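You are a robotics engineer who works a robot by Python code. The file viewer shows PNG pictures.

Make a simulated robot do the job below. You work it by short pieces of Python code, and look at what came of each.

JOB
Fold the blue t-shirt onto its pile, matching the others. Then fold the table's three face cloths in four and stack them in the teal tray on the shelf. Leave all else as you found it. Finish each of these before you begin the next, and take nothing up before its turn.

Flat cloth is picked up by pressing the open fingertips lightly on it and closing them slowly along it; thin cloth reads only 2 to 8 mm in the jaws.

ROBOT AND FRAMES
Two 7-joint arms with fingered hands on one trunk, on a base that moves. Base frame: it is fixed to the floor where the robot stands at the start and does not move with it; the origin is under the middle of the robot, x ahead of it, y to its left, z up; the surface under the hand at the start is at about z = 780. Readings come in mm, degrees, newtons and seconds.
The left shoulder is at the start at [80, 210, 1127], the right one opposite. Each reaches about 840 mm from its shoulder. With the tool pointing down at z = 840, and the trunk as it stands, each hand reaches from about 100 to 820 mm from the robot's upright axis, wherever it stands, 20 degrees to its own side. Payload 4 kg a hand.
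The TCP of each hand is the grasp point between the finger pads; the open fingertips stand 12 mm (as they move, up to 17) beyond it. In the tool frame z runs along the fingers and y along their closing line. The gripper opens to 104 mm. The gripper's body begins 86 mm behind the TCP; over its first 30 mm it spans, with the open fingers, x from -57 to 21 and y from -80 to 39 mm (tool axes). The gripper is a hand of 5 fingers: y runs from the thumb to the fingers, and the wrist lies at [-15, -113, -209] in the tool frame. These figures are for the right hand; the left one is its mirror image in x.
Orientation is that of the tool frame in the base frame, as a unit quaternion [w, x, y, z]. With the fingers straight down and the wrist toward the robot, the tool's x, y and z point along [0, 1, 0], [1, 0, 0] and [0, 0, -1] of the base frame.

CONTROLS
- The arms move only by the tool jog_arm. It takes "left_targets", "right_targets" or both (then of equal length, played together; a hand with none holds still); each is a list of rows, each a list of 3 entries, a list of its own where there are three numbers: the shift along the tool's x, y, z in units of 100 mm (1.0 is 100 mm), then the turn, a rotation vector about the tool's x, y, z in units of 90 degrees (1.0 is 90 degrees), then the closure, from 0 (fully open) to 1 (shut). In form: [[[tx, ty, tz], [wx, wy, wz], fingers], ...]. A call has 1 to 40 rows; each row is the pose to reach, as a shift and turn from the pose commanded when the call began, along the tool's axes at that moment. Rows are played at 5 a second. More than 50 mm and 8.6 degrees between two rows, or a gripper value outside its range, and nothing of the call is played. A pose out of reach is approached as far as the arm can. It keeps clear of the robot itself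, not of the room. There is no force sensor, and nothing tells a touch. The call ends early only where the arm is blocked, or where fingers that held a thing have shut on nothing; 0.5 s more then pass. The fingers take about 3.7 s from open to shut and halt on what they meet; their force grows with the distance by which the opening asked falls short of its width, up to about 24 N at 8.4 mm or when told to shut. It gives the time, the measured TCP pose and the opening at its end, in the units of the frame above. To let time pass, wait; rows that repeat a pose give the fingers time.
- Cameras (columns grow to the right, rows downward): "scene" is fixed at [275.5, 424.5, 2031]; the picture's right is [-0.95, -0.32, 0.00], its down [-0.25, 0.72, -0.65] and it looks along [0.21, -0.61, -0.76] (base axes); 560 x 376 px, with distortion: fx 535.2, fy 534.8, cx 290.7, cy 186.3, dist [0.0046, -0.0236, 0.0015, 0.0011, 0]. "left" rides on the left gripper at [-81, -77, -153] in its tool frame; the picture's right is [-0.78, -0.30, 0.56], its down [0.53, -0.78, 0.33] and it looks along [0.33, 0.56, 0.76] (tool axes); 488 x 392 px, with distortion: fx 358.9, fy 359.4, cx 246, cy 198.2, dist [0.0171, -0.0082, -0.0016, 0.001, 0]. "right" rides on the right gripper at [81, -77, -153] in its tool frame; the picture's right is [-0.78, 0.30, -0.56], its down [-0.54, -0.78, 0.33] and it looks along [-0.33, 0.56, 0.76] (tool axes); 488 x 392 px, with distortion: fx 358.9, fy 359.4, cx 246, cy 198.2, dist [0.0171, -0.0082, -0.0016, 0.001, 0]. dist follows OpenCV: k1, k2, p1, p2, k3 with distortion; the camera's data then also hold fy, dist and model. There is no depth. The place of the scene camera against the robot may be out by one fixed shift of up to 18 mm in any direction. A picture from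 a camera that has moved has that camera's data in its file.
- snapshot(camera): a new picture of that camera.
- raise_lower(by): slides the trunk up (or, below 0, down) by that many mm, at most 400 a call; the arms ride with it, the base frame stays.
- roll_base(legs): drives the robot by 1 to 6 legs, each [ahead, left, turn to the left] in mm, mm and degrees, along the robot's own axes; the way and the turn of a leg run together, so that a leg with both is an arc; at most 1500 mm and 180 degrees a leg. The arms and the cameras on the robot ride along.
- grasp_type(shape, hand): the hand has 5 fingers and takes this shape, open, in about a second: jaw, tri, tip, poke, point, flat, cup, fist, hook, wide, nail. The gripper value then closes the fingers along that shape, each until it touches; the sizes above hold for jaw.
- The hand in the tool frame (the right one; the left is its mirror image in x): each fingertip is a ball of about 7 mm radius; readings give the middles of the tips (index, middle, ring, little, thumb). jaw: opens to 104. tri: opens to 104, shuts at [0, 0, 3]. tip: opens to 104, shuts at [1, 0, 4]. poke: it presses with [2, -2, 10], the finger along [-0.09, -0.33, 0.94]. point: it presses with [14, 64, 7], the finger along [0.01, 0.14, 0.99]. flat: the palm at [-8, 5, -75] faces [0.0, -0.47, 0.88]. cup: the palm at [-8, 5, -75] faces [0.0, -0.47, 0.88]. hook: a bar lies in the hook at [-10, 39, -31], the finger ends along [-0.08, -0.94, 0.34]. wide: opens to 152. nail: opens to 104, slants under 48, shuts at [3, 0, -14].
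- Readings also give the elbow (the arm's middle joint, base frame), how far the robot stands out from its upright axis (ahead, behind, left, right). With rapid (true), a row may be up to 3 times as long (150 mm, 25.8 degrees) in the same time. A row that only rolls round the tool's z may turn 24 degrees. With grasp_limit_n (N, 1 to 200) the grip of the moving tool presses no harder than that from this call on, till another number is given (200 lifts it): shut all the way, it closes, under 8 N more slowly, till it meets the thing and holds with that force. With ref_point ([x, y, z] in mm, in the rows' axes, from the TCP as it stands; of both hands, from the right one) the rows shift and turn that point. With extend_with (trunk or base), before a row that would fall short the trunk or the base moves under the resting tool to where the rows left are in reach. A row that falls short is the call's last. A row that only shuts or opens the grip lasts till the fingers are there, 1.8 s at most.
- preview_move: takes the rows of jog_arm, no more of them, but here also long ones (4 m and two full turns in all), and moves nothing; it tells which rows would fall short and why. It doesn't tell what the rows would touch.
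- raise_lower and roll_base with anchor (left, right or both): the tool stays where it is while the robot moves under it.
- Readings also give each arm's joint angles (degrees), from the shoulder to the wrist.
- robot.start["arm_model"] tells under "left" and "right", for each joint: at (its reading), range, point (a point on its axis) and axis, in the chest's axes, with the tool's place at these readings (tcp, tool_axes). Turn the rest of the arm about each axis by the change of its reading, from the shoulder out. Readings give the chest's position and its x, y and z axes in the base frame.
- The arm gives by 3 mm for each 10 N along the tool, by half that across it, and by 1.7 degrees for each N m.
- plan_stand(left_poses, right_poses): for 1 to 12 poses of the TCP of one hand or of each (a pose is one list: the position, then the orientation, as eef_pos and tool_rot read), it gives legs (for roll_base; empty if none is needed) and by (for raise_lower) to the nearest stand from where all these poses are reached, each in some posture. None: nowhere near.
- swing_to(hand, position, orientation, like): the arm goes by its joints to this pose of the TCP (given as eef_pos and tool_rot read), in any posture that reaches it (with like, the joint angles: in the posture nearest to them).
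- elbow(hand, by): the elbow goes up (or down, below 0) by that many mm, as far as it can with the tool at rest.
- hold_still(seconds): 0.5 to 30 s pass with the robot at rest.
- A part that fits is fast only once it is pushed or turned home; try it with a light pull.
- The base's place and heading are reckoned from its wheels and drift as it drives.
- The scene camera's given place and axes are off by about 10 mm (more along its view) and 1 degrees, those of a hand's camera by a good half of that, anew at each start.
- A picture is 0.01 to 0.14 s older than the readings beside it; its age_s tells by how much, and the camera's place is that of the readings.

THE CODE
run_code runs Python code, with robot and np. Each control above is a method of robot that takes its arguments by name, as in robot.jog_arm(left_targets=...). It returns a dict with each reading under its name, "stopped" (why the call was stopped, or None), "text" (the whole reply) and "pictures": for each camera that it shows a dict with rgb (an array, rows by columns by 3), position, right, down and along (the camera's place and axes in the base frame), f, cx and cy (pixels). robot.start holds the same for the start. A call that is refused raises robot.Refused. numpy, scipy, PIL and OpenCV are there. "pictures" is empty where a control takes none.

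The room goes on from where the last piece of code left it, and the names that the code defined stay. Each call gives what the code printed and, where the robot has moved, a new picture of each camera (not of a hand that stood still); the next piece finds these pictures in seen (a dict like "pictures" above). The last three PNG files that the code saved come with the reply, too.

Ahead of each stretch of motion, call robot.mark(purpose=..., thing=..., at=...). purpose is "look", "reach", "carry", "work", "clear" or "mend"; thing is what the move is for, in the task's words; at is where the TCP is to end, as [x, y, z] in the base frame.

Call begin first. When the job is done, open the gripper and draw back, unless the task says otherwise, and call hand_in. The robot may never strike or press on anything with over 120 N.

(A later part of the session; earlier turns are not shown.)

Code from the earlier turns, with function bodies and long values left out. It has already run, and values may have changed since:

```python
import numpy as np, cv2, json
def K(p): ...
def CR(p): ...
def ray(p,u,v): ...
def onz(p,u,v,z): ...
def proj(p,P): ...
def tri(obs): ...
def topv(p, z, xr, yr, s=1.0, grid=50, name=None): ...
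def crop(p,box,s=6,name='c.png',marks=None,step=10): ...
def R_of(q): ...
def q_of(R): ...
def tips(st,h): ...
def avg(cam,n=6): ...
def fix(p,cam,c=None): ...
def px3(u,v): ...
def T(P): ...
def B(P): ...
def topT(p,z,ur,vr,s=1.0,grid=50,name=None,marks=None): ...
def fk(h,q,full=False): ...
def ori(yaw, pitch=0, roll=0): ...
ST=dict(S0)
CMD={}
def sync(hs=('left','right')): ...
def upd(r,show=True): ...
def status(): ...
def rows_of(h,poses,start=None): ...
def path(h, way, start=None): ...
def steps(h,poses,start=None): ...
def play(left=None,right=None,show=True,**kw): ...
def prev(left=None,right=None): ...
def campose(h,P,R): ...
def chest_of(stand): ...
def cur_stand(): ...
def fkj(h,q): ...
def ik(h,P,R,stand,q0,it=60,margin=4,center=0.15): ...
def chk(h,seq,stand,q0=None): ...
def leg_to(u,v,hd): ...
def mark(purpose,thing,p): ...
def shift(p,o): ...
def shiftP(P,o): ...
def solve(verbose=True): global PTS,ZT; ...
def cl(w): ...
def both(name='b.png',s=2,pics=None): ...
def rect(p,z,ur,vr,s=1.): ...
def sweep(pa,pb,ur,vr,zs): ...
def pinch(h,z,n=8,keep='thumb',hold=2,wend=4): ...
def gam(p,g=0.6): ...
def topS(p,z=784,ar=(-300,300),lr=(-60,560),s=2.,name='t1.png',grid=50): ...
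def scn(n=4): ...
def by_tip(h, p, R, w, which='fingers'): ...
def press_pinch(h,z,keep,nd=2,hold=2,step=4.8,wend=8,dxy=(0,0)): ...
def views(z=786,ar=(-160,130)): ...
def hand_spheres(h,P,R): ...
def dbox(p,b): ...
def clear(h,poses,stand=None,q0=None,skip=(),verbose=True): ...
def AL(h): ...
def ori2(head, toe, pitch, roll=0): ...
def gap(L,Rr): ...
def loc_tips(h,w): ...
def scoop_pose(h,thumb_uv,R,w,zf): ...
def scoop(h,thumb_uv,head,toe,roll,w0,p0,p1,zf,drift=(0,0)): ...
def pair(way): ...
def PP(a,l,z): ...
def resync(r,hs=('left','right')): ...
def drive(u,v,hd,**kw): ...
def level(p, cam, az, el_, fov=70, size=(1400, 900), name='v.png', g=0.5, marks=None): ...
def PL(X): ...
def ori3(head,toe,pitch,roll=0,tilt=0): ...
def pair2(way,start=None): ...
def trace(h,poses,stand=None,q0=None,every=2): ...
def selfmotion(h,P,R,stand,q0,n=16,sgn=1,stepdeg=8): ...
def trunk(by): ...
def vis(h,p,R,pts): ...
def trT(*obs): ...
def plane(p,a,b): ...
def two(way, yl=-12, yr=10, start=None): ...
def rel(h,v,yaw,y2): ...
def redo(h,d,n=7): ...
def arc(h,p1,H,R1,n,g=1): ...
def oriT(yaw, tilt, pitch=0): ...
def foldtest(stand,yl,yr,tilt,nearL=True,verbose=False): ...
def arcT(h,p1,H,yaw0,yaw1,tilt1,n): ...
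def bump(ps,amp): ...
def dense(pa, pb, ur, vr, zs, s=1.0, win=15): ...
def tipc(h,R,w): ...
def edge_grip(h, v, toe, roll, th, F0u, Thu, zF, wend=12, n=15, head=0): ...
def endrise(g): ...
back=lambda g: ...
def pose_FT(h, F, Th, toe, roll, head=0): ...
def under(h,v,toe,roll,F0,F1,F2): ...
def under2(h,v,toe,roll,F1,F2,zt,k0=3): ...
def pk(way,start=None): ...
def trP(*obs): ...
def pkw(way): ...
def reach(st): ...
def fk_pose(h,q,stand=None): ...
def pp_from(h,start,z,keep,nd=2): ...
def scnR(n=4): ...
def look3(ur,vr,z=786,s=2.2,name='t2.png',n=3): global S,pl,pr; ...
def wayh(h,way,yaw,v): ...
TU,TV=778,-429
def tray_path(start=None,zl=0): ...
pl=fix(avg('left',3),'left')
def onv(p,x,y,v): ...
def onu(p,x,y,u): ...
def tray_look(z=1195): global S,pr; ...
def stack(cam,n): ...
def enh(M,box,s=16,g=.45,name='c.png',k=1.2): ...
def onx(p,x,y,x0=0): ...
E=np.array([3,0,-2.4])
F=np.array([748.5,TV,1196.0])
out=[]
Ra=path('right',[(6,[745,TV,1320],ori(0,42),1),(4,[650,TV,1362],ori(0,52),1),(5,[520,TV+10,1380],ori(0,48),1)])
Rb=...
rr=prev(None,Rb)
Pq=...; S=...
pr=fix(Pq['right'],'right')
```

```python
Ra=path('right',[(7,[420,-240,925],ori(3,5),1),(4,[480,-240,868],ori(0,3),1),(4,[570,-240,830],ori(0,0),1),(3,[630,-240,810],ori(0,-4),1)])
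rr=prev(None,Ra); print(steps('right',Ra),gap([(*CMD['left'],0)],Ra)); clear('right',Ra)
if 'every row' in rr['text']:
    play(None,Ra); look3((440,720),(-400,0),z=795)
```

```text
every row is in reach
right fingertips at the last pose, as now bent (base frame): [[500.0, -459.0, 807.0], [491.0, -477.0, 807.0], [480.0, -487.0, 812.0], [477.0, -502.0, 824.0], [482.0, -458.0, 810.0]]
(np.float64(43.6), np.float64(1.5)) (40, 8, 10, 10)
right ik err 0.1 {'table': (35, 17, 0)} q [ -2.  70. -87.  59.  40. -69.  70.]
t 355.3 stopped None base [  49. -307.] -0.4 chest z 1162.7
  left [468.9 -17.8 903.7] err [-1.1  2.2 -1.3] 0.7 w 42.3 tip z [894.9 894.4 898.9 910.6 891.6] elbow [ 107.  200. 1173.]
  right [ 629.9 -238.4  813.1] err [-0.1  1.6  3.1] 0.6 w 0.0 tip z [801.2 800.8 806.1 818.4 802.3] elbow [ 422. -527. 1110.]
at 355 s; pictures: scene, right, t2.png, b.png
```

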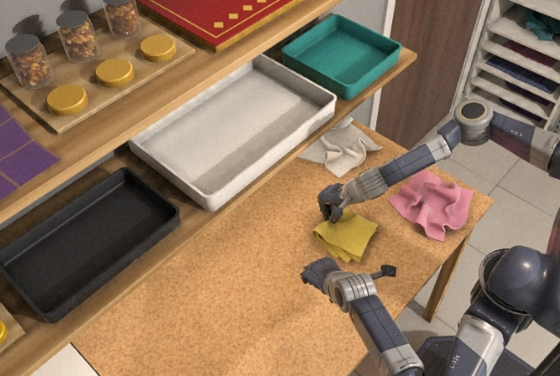

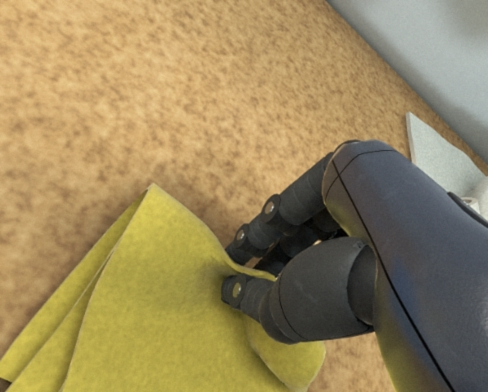

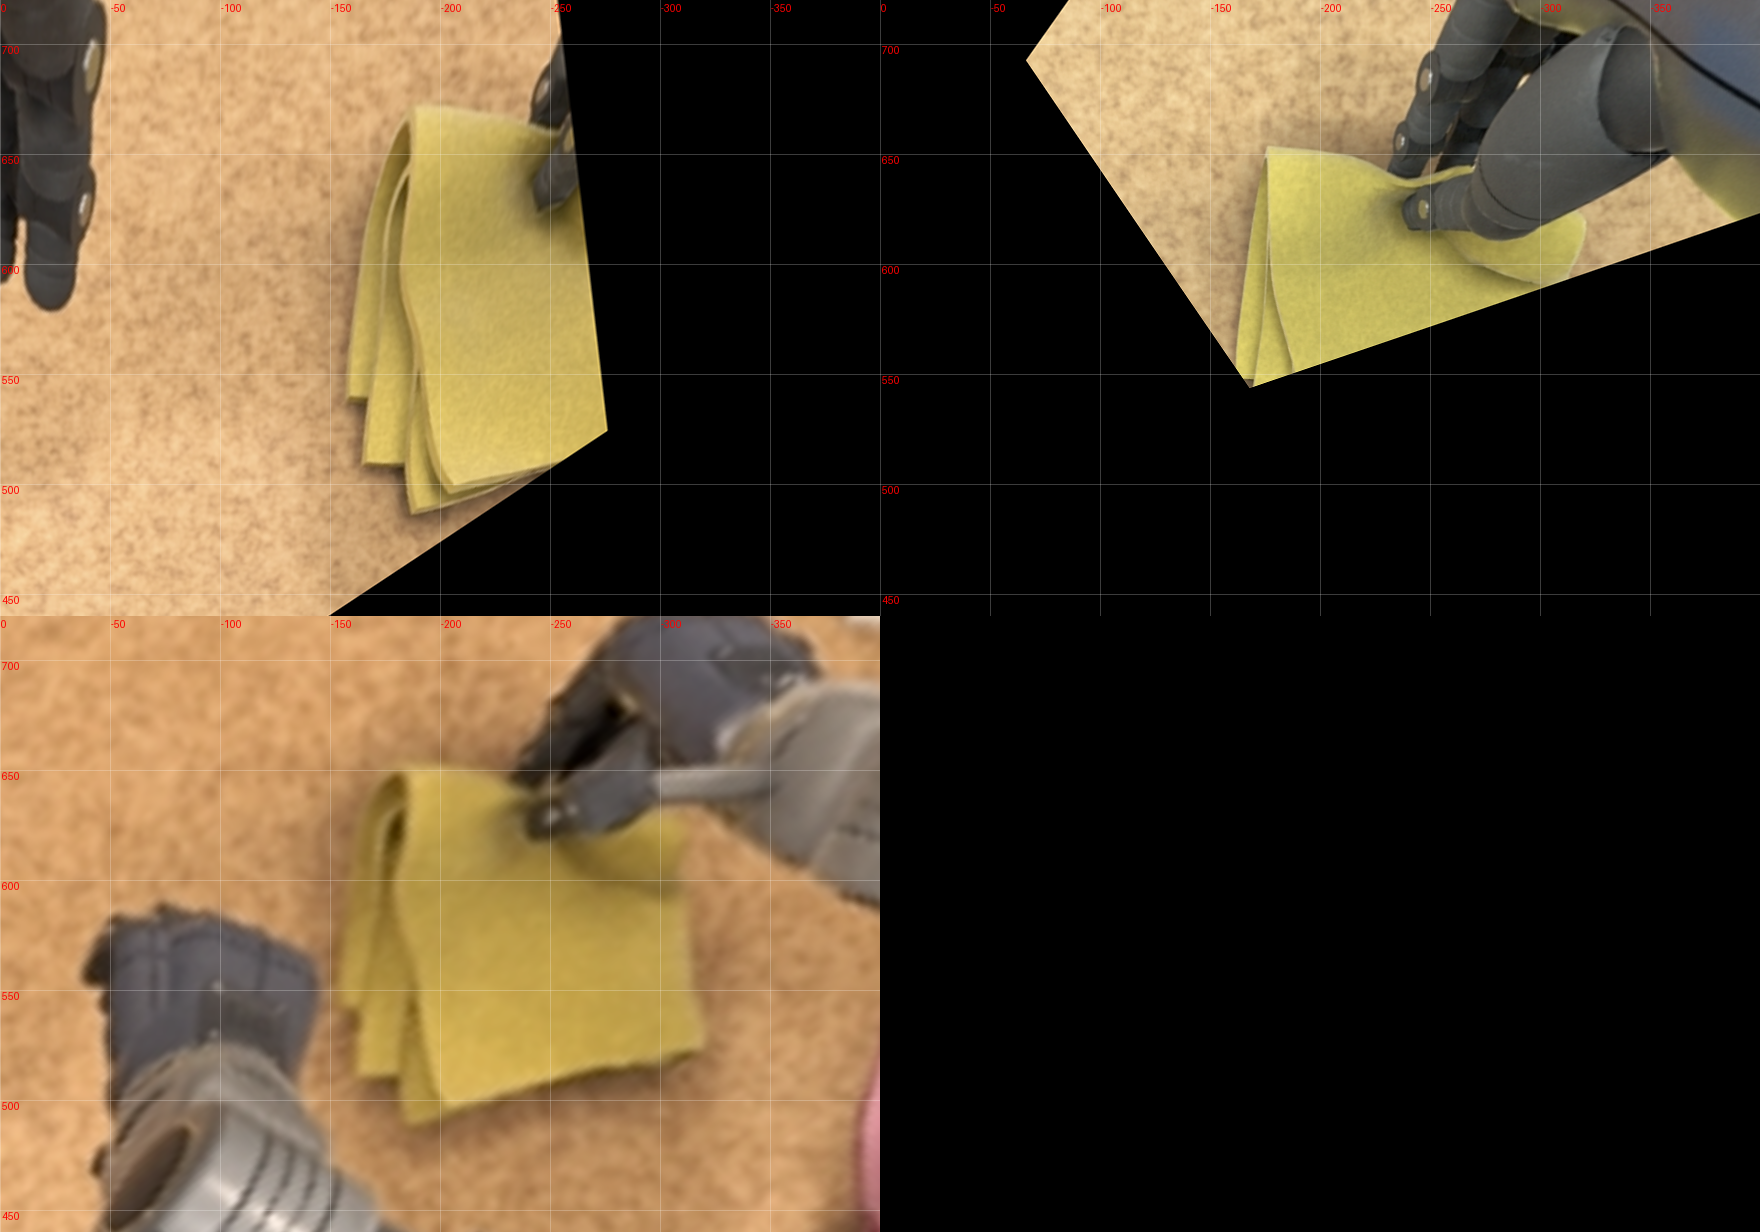

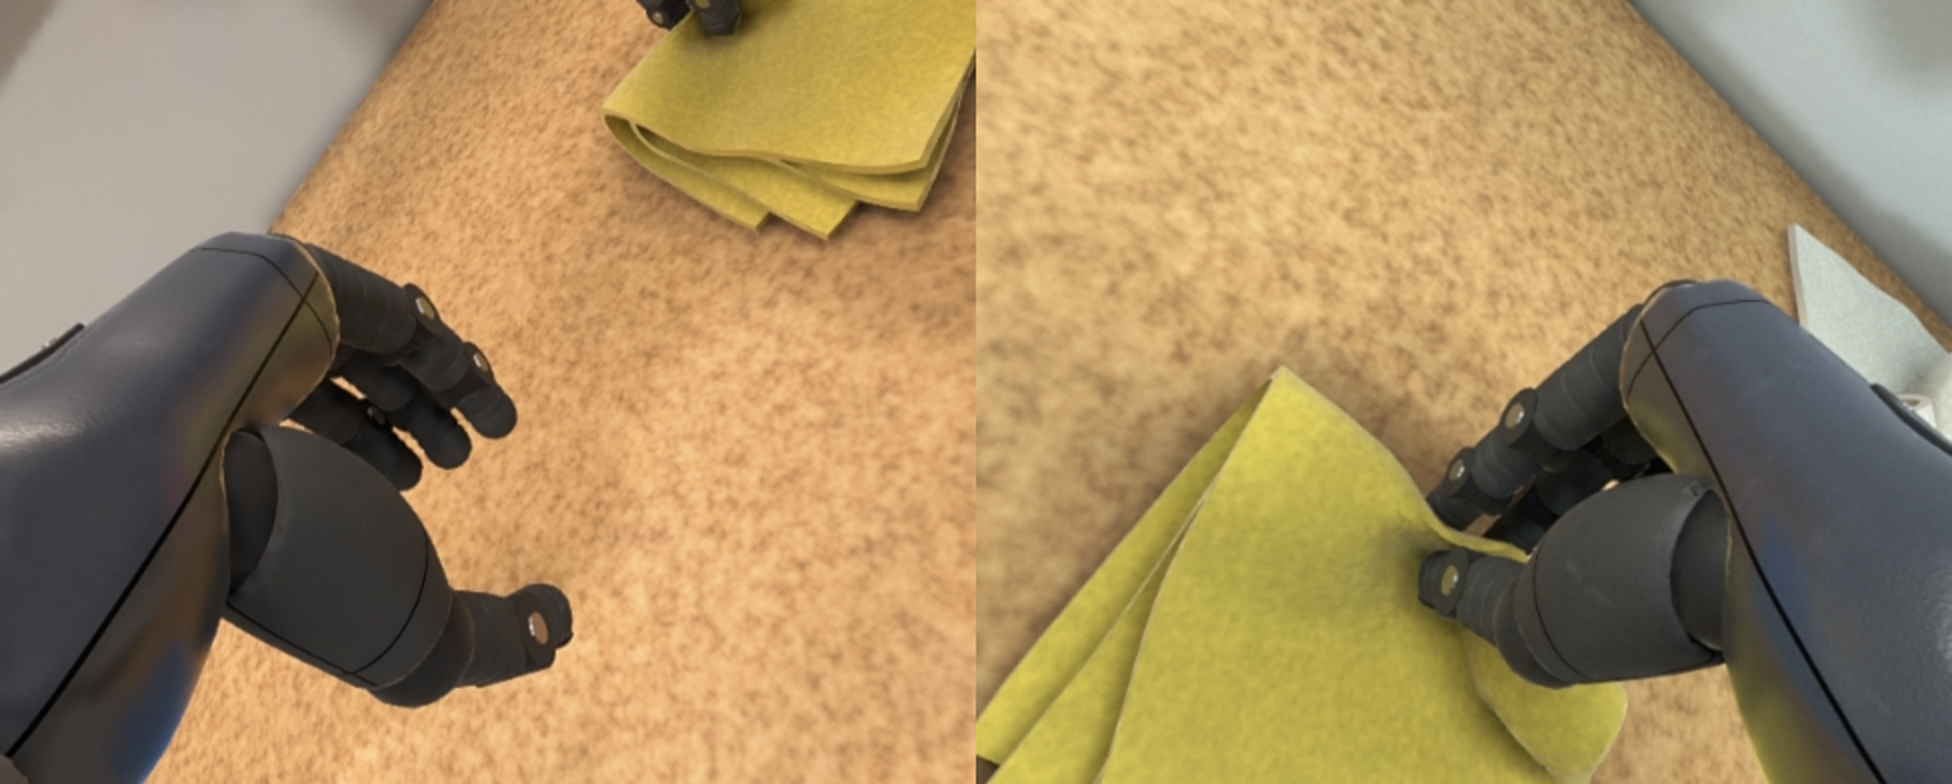

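```python
Ra=path('right',[(5,[638,-240,812],ori(0,-4),cl(28)),(3,[625,-242,850],ori(2,0),cl(34)),(5,[515,-262,860],ori(10,14),cl(38))])
rr=prev(None,Ra); print(steps('right',Ra),gap([(*CMD['left'],0)],Ra)); clear('right',Ra)
if 'every row' in rr['text']:
    play(None,Ra); look3((440,720),(-400,0),z=792)
```

```text
every row is in reach
right fingertips at the last pose, as now bent (base frame): [[384.0, -434.0, 858.0], [380.0, -453.0, 858.0], [370.0, -465.0, 861.0], [366.0, -480.0, 873.0], [368.0, -436.0, 855.0]]
(np.float64(31.5), np.float64(3.2)) (67, 0, 2, 10)
right ik err 0.0 {'table': (36, 1, 0)} q [ 15.  59. -95. 104.   9. -83.  81.]
t 358.9 stopped None base [  49. -307.] -0.4 chest z 1162.1
  left [469.  -17.9 903.8] err [-1.   2.1 -1.2] 0.7 w 42.3 tip z [895.  894.5 899.  910.7 891.7] elbow [ 107.  200. 1173.]
  right [ 514.6 -261.4  861.3] err [-0.4  0.6  1.3] 0.6 w 36.0 tip z [856.5 856.2 860.7 872.7 845.6] elbow [ 418. -586. 1128.]
at 359 s; pictures: scene, right, t2.png, b.png
```

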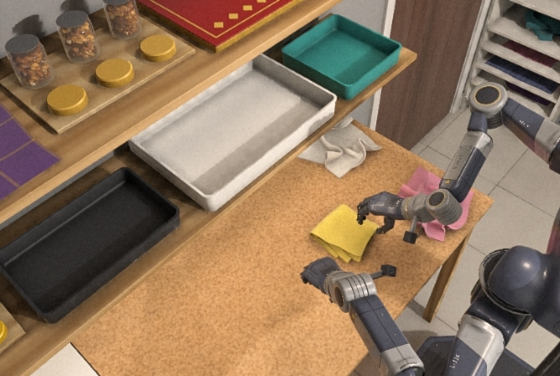

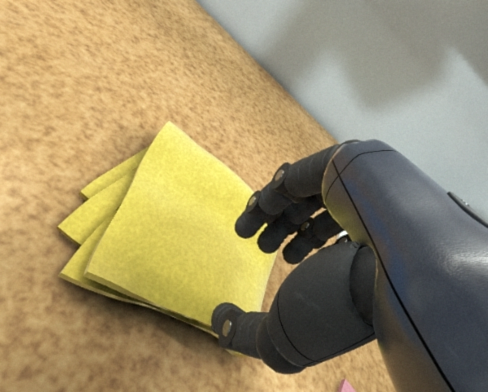

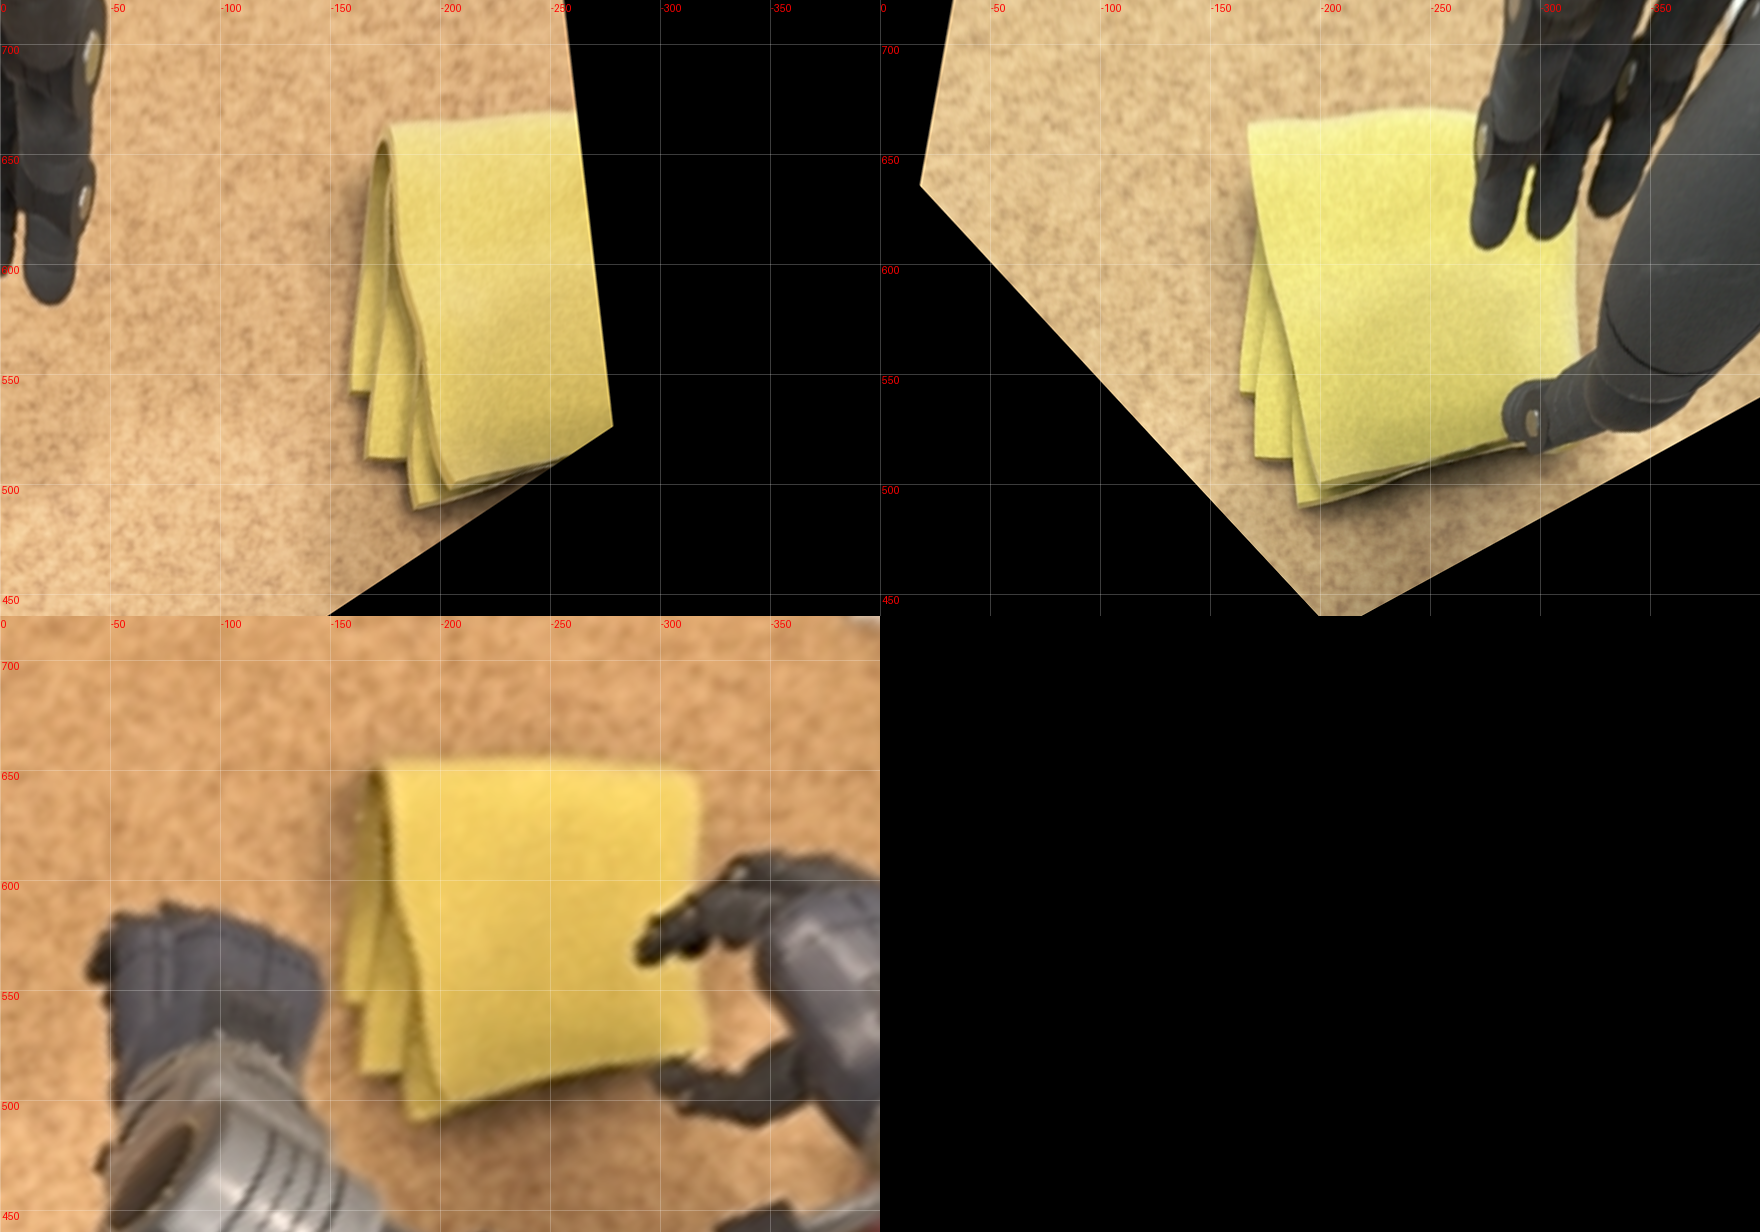

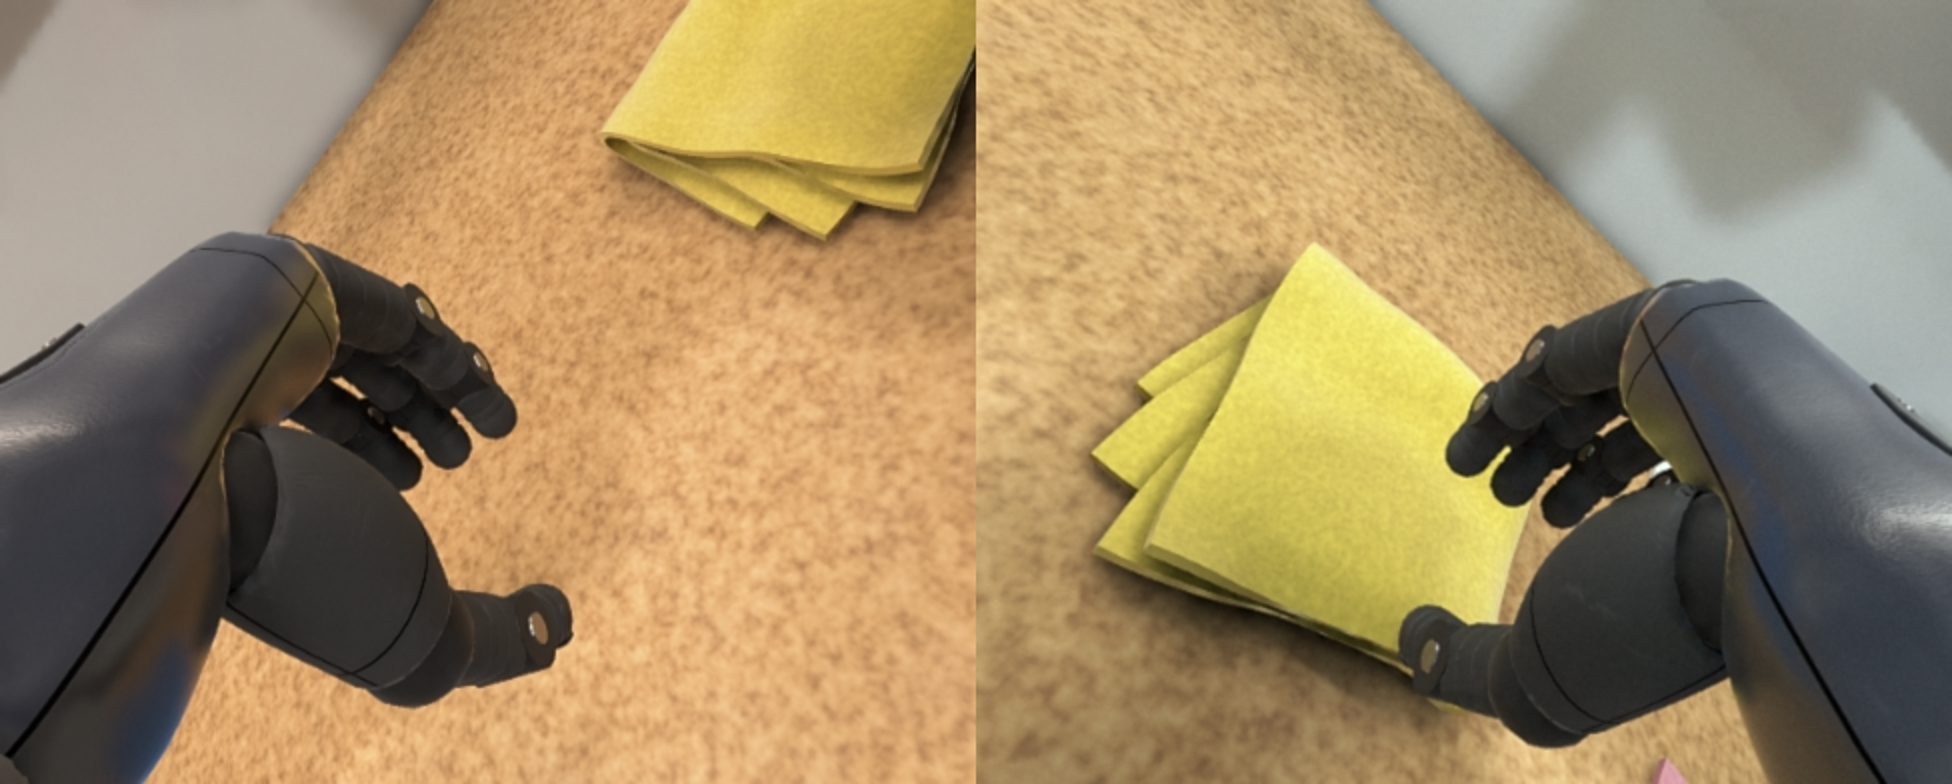

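```python
crop(gam(pr,.8),(40,200,260,370),6,'c.png',step=10); crop(gam(pl,.8),(380,20,488,130),9,'d.png',step=10)
print('top outer corner',trT((pl,461,82),(pr,87,274)),'top inner',trT((pl,459,104),(pr,59,274)),'low inner',trT((pl,413,117),(pr,58,227)),'low outer',trT((pl,377,114),(pr,81,192)),'fold left',trT((pl,303,67),(pr,168,122)))
zb,best=dense(pl,pr,(490,660),(-270,-160),np.arange(780,822,1.),s=1.2,win=17)
for u in range(650,495,-20):
    print(u,[ (int(zb[int((660-u)*1.2),int((-160-v)*1.2)]),round(float(best[int((660-u)*1.2),int((-160-v)*1.2)]),1)) for v in range(-190,-265,-15)])
```

```text
top outer corner (array([ 494.1, -201.2,  801.1]), array([0.5, 0.5])) top inner (array([ 489.7, -189.8,  791.1]), array([0.8, 0.8])) low inner (array([ 516. , -170.1,  786.2]), array([0.1, 0.1])) low outer (array([ 549. , -162.8,  782.7]), array([0.2, 0.2])) fold left (array([ 640.9, -170. ,  806.7]), array([0.4, 0.4]))
650 [(798, 0.8), (799, 0.9), (803, 0.9), (802, 0.8), (800, 0.3)]
630 [(813, 0.6), (813, 0.6), (815, 0.6), (816, 0.5), (800, 0.1)]
610 [(808, 0.5), (808, 0.5), (807, 0.5), (801, 0.4), (799, 0.3)]
590 [(803, 0.6), (802, 0.6), (802, 0.5), (801, 0.7), (801, 0.4)]
570 [(804, 0.9), (803, 0.5), (802, 0.6), (802, 0.5), (803, 0.5)]
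550 [(803, 0.7), (804, 0.7), (802, 0.7), (803, 0.5), (805, 0.7)]
530 [(800, 0.9), (800, 0.8), (799, 0.8), (802, 0.8), (804, 0.8)]
510 [(788, 0.7), (800, 0.9), (799, 1.0), (801, 1.0), (796, 0.9)]
at 359 s; pictures: c.png, d.png
```

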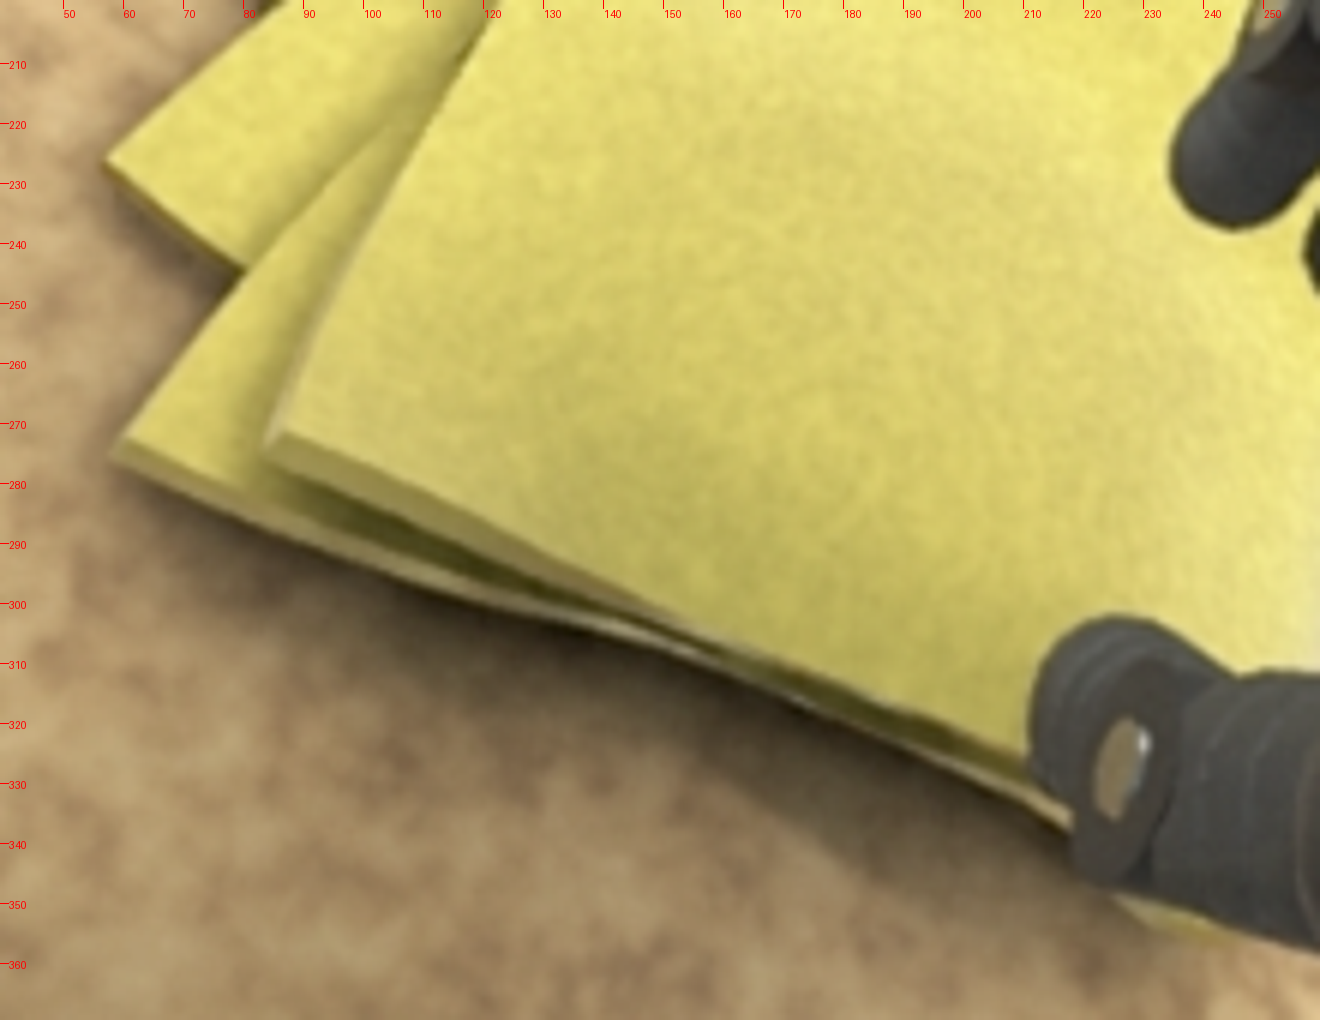

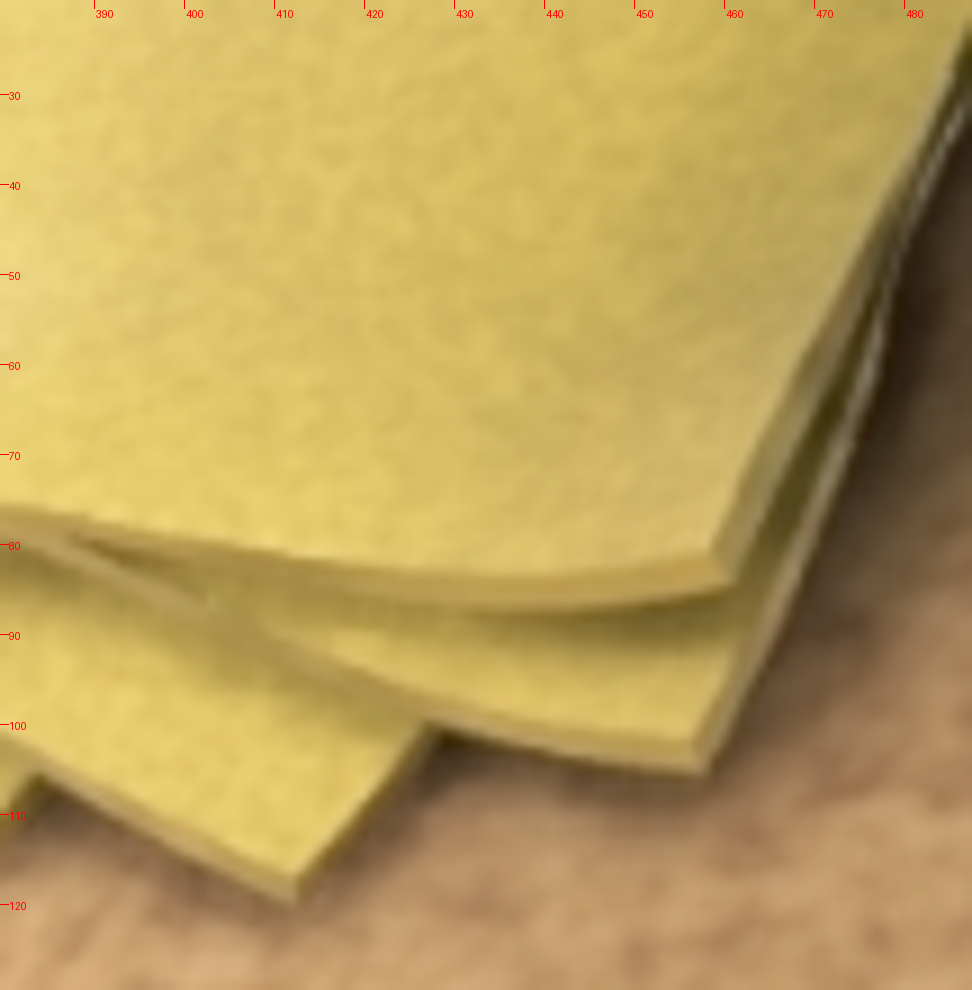

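```python
def keepF(F,yaw,seq,E=np.zeros(3),wmin=11):
    out=[]
    for w,p in seq:
        R_=ori(yaw,p); Pt=np.array(F,float)-T(R_@np.array([0,max(w,wmin)/2+7,4.3]))+E
        out.append((B(Pt),R_,cl(w)))
    return out
F=[548,-253,801]; E0=np.array([0,-1,-1.5])
cs=keepF(F,12,[(36,17.5),(31.5,18),(27,19),(22.5,20),(18,21),(13.5,22),(9,23),(4,23),(0,23),(0,23),(0,23)],E0)
p0=T(cs[0][0]); print(p0.round(1),[ (T(P+R@np.array([0,-(max(104.5*(1-g),11)/2+7),2.9])))[[0,2]].round().tolist() for P,R,g in cs])
Ra=path('right',[(3,p0+[0,0,18],cs[0][1],cs[0][2]),(3,p0,cs[0][1],cs[0][2])])+cs[1:]
rr=prev(None,Ra)
if 'every row' in rr['text']:
    mark('mend','yellow face cloth',p0)
    play(None,Ra); Pq=both('b.png',2); crop(gam(Pq['right'],.8),(60,140,360,392),4,'c.png',step=20)
```

```text
[ 523.4 -259.2  796.1] [[501.0, 786.0], [505.0, 787.0], [510.0, 787.0], [514.0, 788.0], [518.0, 789.0], [523.0, 790.0], [525.0, 791.0], [525.0, 791.0], [525.0, 791.0], [525.0, 791.0], [525.0, 791.0]]
every row is in reach
right fingertips at the last pose, as now bent (base frame): [[423.0, -440.0, 807.0], [420.0, -456.0, 807.0], [416.0, -473.0, 811.0], [410.0, -486.0, 822.0], [375.0, -438.0, 787.0]]
t 362.8 stopped None base [  49. -307.] -0.4 chest z 1163.3
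  left [469.1 -18.  903.6] err [-0.9  2.  -1.4] 0.7 w 42.3 tip z [894.8 894.3 898.8 910.5 891.5] elbow [ 107.  200. 1173.]
  right [ 535.  -255.7  801.1] err [-0.1  1.   2.5] 0.5 w 7.9 tip z [794.6 794.8 795.7 808.1 792.6] elbow [ 411. -573. 1084.]
at 363 s; pictures: scene, right, b.png, c.png
```

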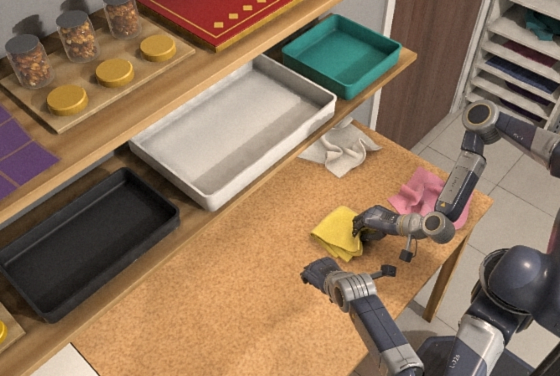

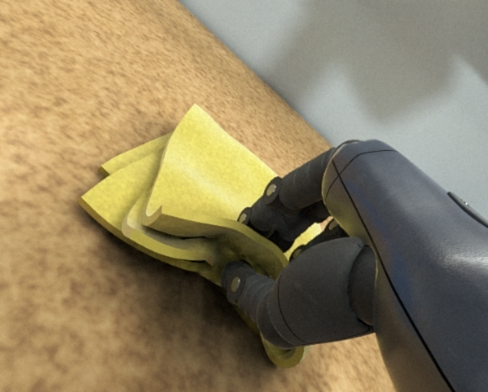

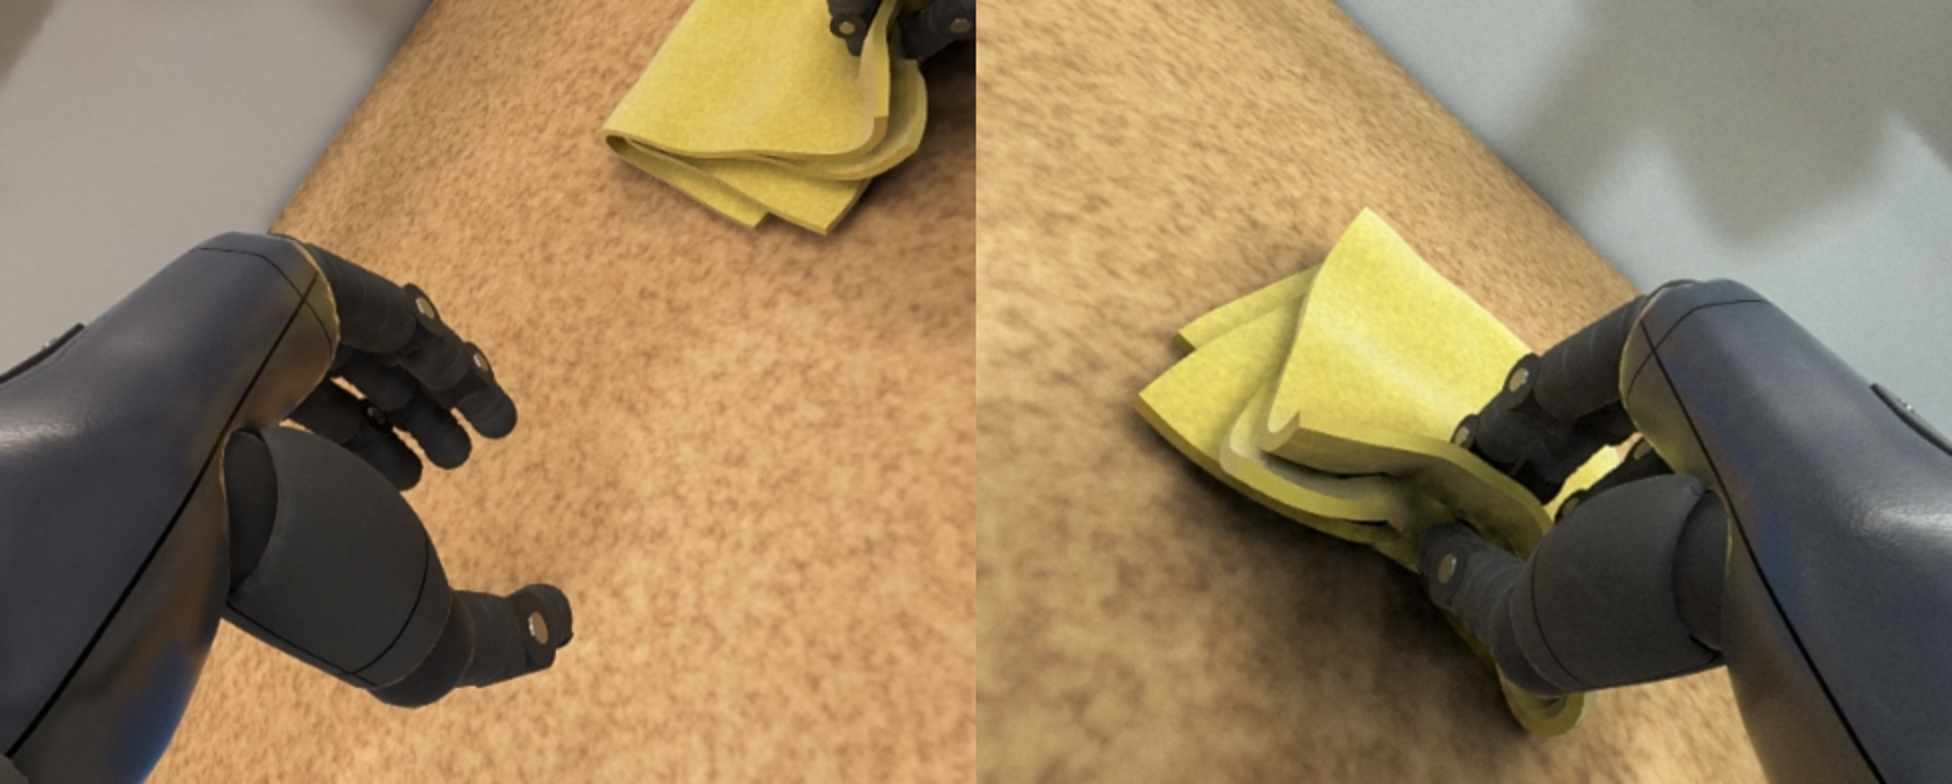

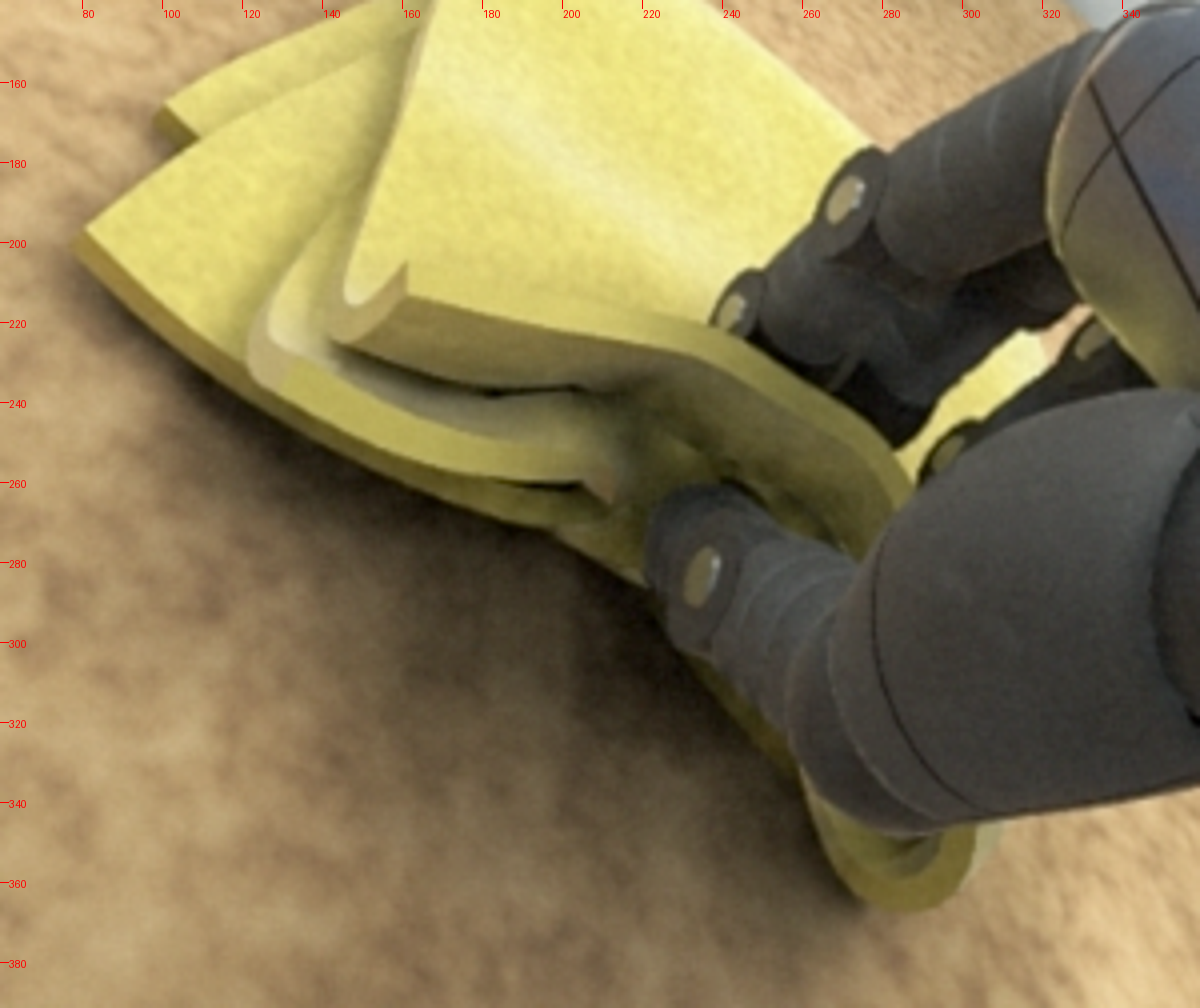

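```python
Ra=path('right',[(4,[545,-256,870],ori(10,20),1),(8,[530,-270,1075],ori(0,20),1)])
rr=prev(None,Ra); clear('right',Ra)
if 'every row' in rr['text']:
    play(None,Ra); Pq=both('b.png',2); S=scnR(3); crop(gam(S,.8),(320,130,440,270),7,'c.png')
```

```text
every row is in reach
right fingertips at the last pose, as now bent (base frame): [[402.0, -450.0, 1077.0], [393.0, -467.0, 1076.0], [380.0, -479.0, 1079.0], [371.0, -492.0, 1090.0], [382.0, -446.0, 1075.0]]
right ik err 0.1 {'shelf': (54, 10, 2), 'table': (35, 0, 7)} q [  8. 105. -86. 106.  49. -96.  94.]
t 365.6 stopped None base [  49. -307.] -0.4 chest z 1163.3
  left [469.2 -17.8 903.5] err [-0.8  2.2 -1.5] 0.7 w 42.3 tip z [894.7 894.2 898.7 910.4 891.4] elbow [ 107.  200. 1172.]
  right [ 527.5 -269.6 1076.9] err [-2.5  0.4  1.9] 0.5 w 5.0 tip z [1069.5 1069.3 1070.7 1082.3 1066.9] elbow [ 412. -582. 1235.]
at 366 s; pictures: scene, right, b.png, c.png
```

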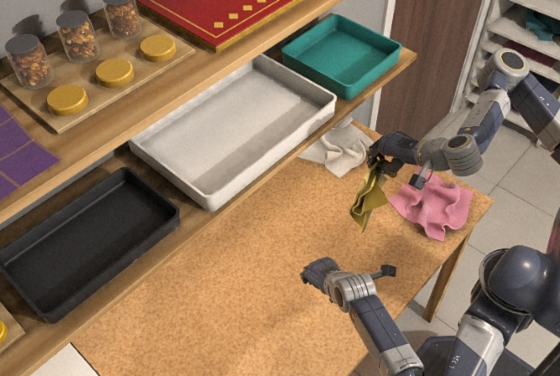

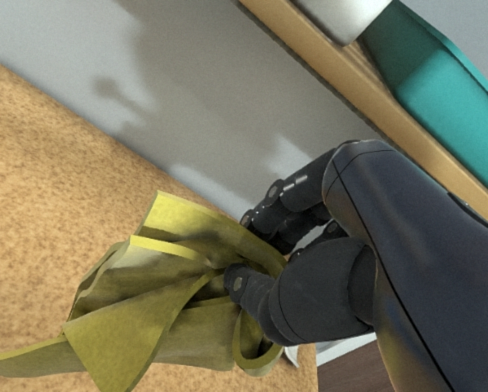

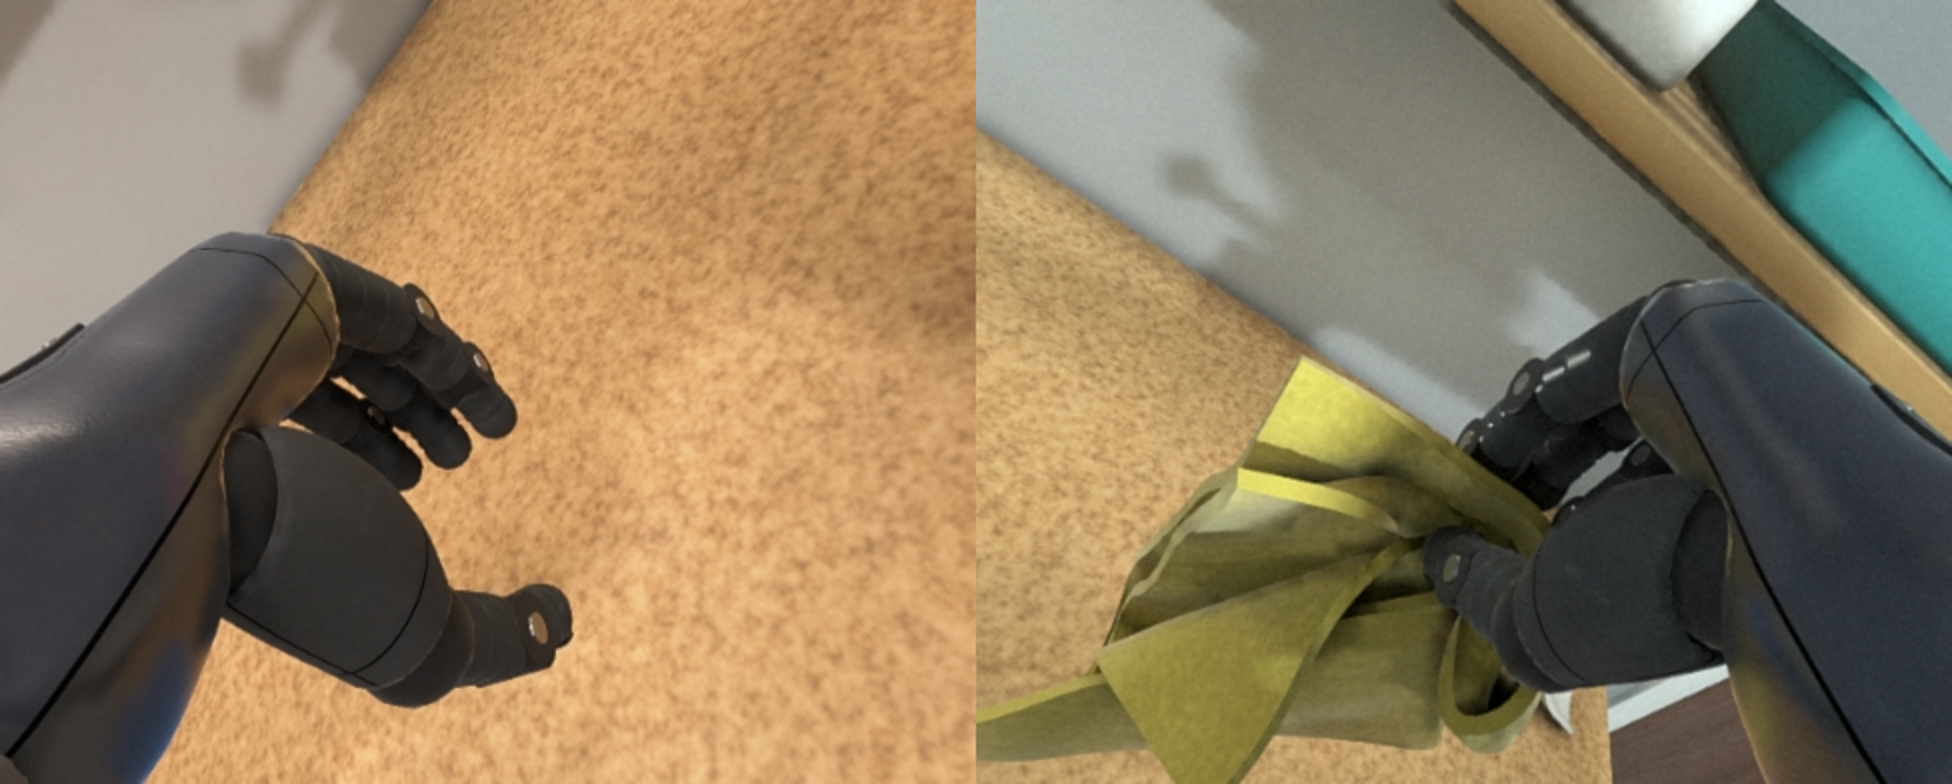

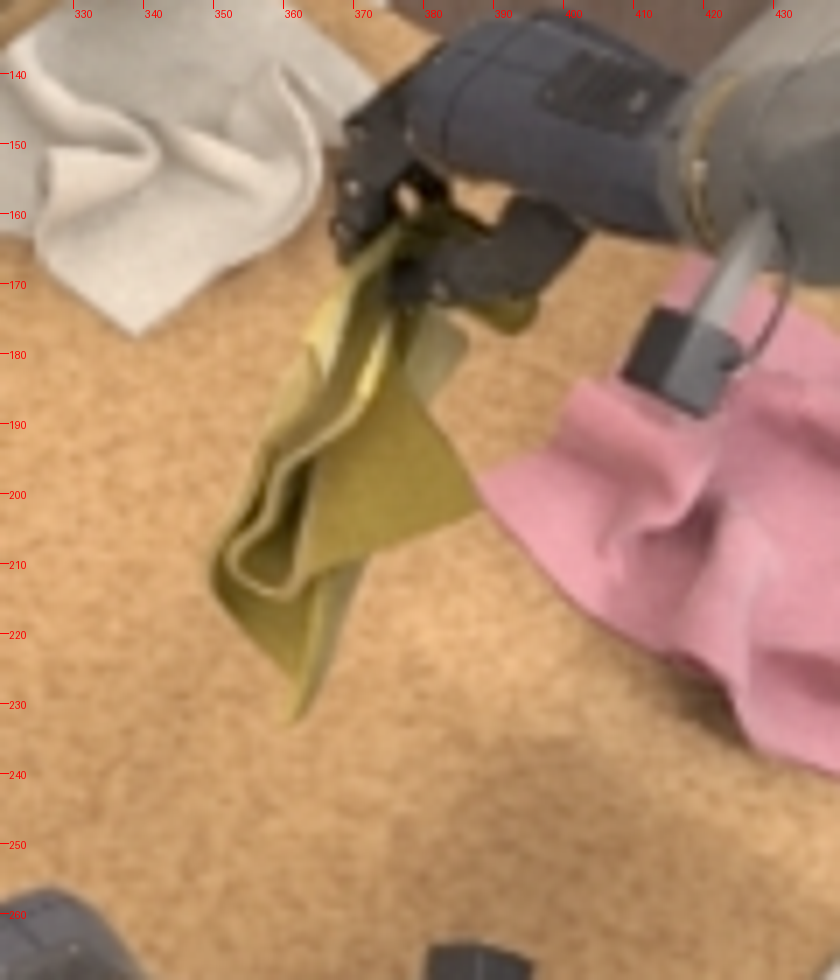

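```python
print([onv(S,361,232,v).tolist() for v in (-200,-220,-240,-260)])
Ra=path('right',[(11,[535,-135,1050],ori(80,8),1),(2,[538,-140,1010],ori(86,8),1),(7,[545,-290,860],ori(90,10),1),(4,[545,-360,808],ori(90,12),1)])
rr=prev(None,Ra); print(steps('right',Ra),gap([(*CMD['left'],0)],Ra)); clear('right',Ra)
```

```text
[[504.0, -200.0, 904.0], [516.0, -220.0, 872.0], [528.0, -240.0, 840.0], [539.0, -260.0, 807.0]]
every row is in reach
right fingertips at the last pose, as now bent (base frame): [[367.0, -525.0, 807.0], [383.0, -533.0, 807.0], [393.0, -547.0, 810.0], [407.0, -554.0, 822.0], [363.0, -544.0, 807.0]]
(np.float64(35.0), np.float64(7.3)) (48, 13, 2, 0)
right ik err 0.1 {'shelf': (32, 15, 9), 'table': (47, 23, 0), 'tray_near': (58, 14, 9)} q [ 34.  49. -68.  70.  90. -73. -70.]
at 369 s; pictures: scene
```

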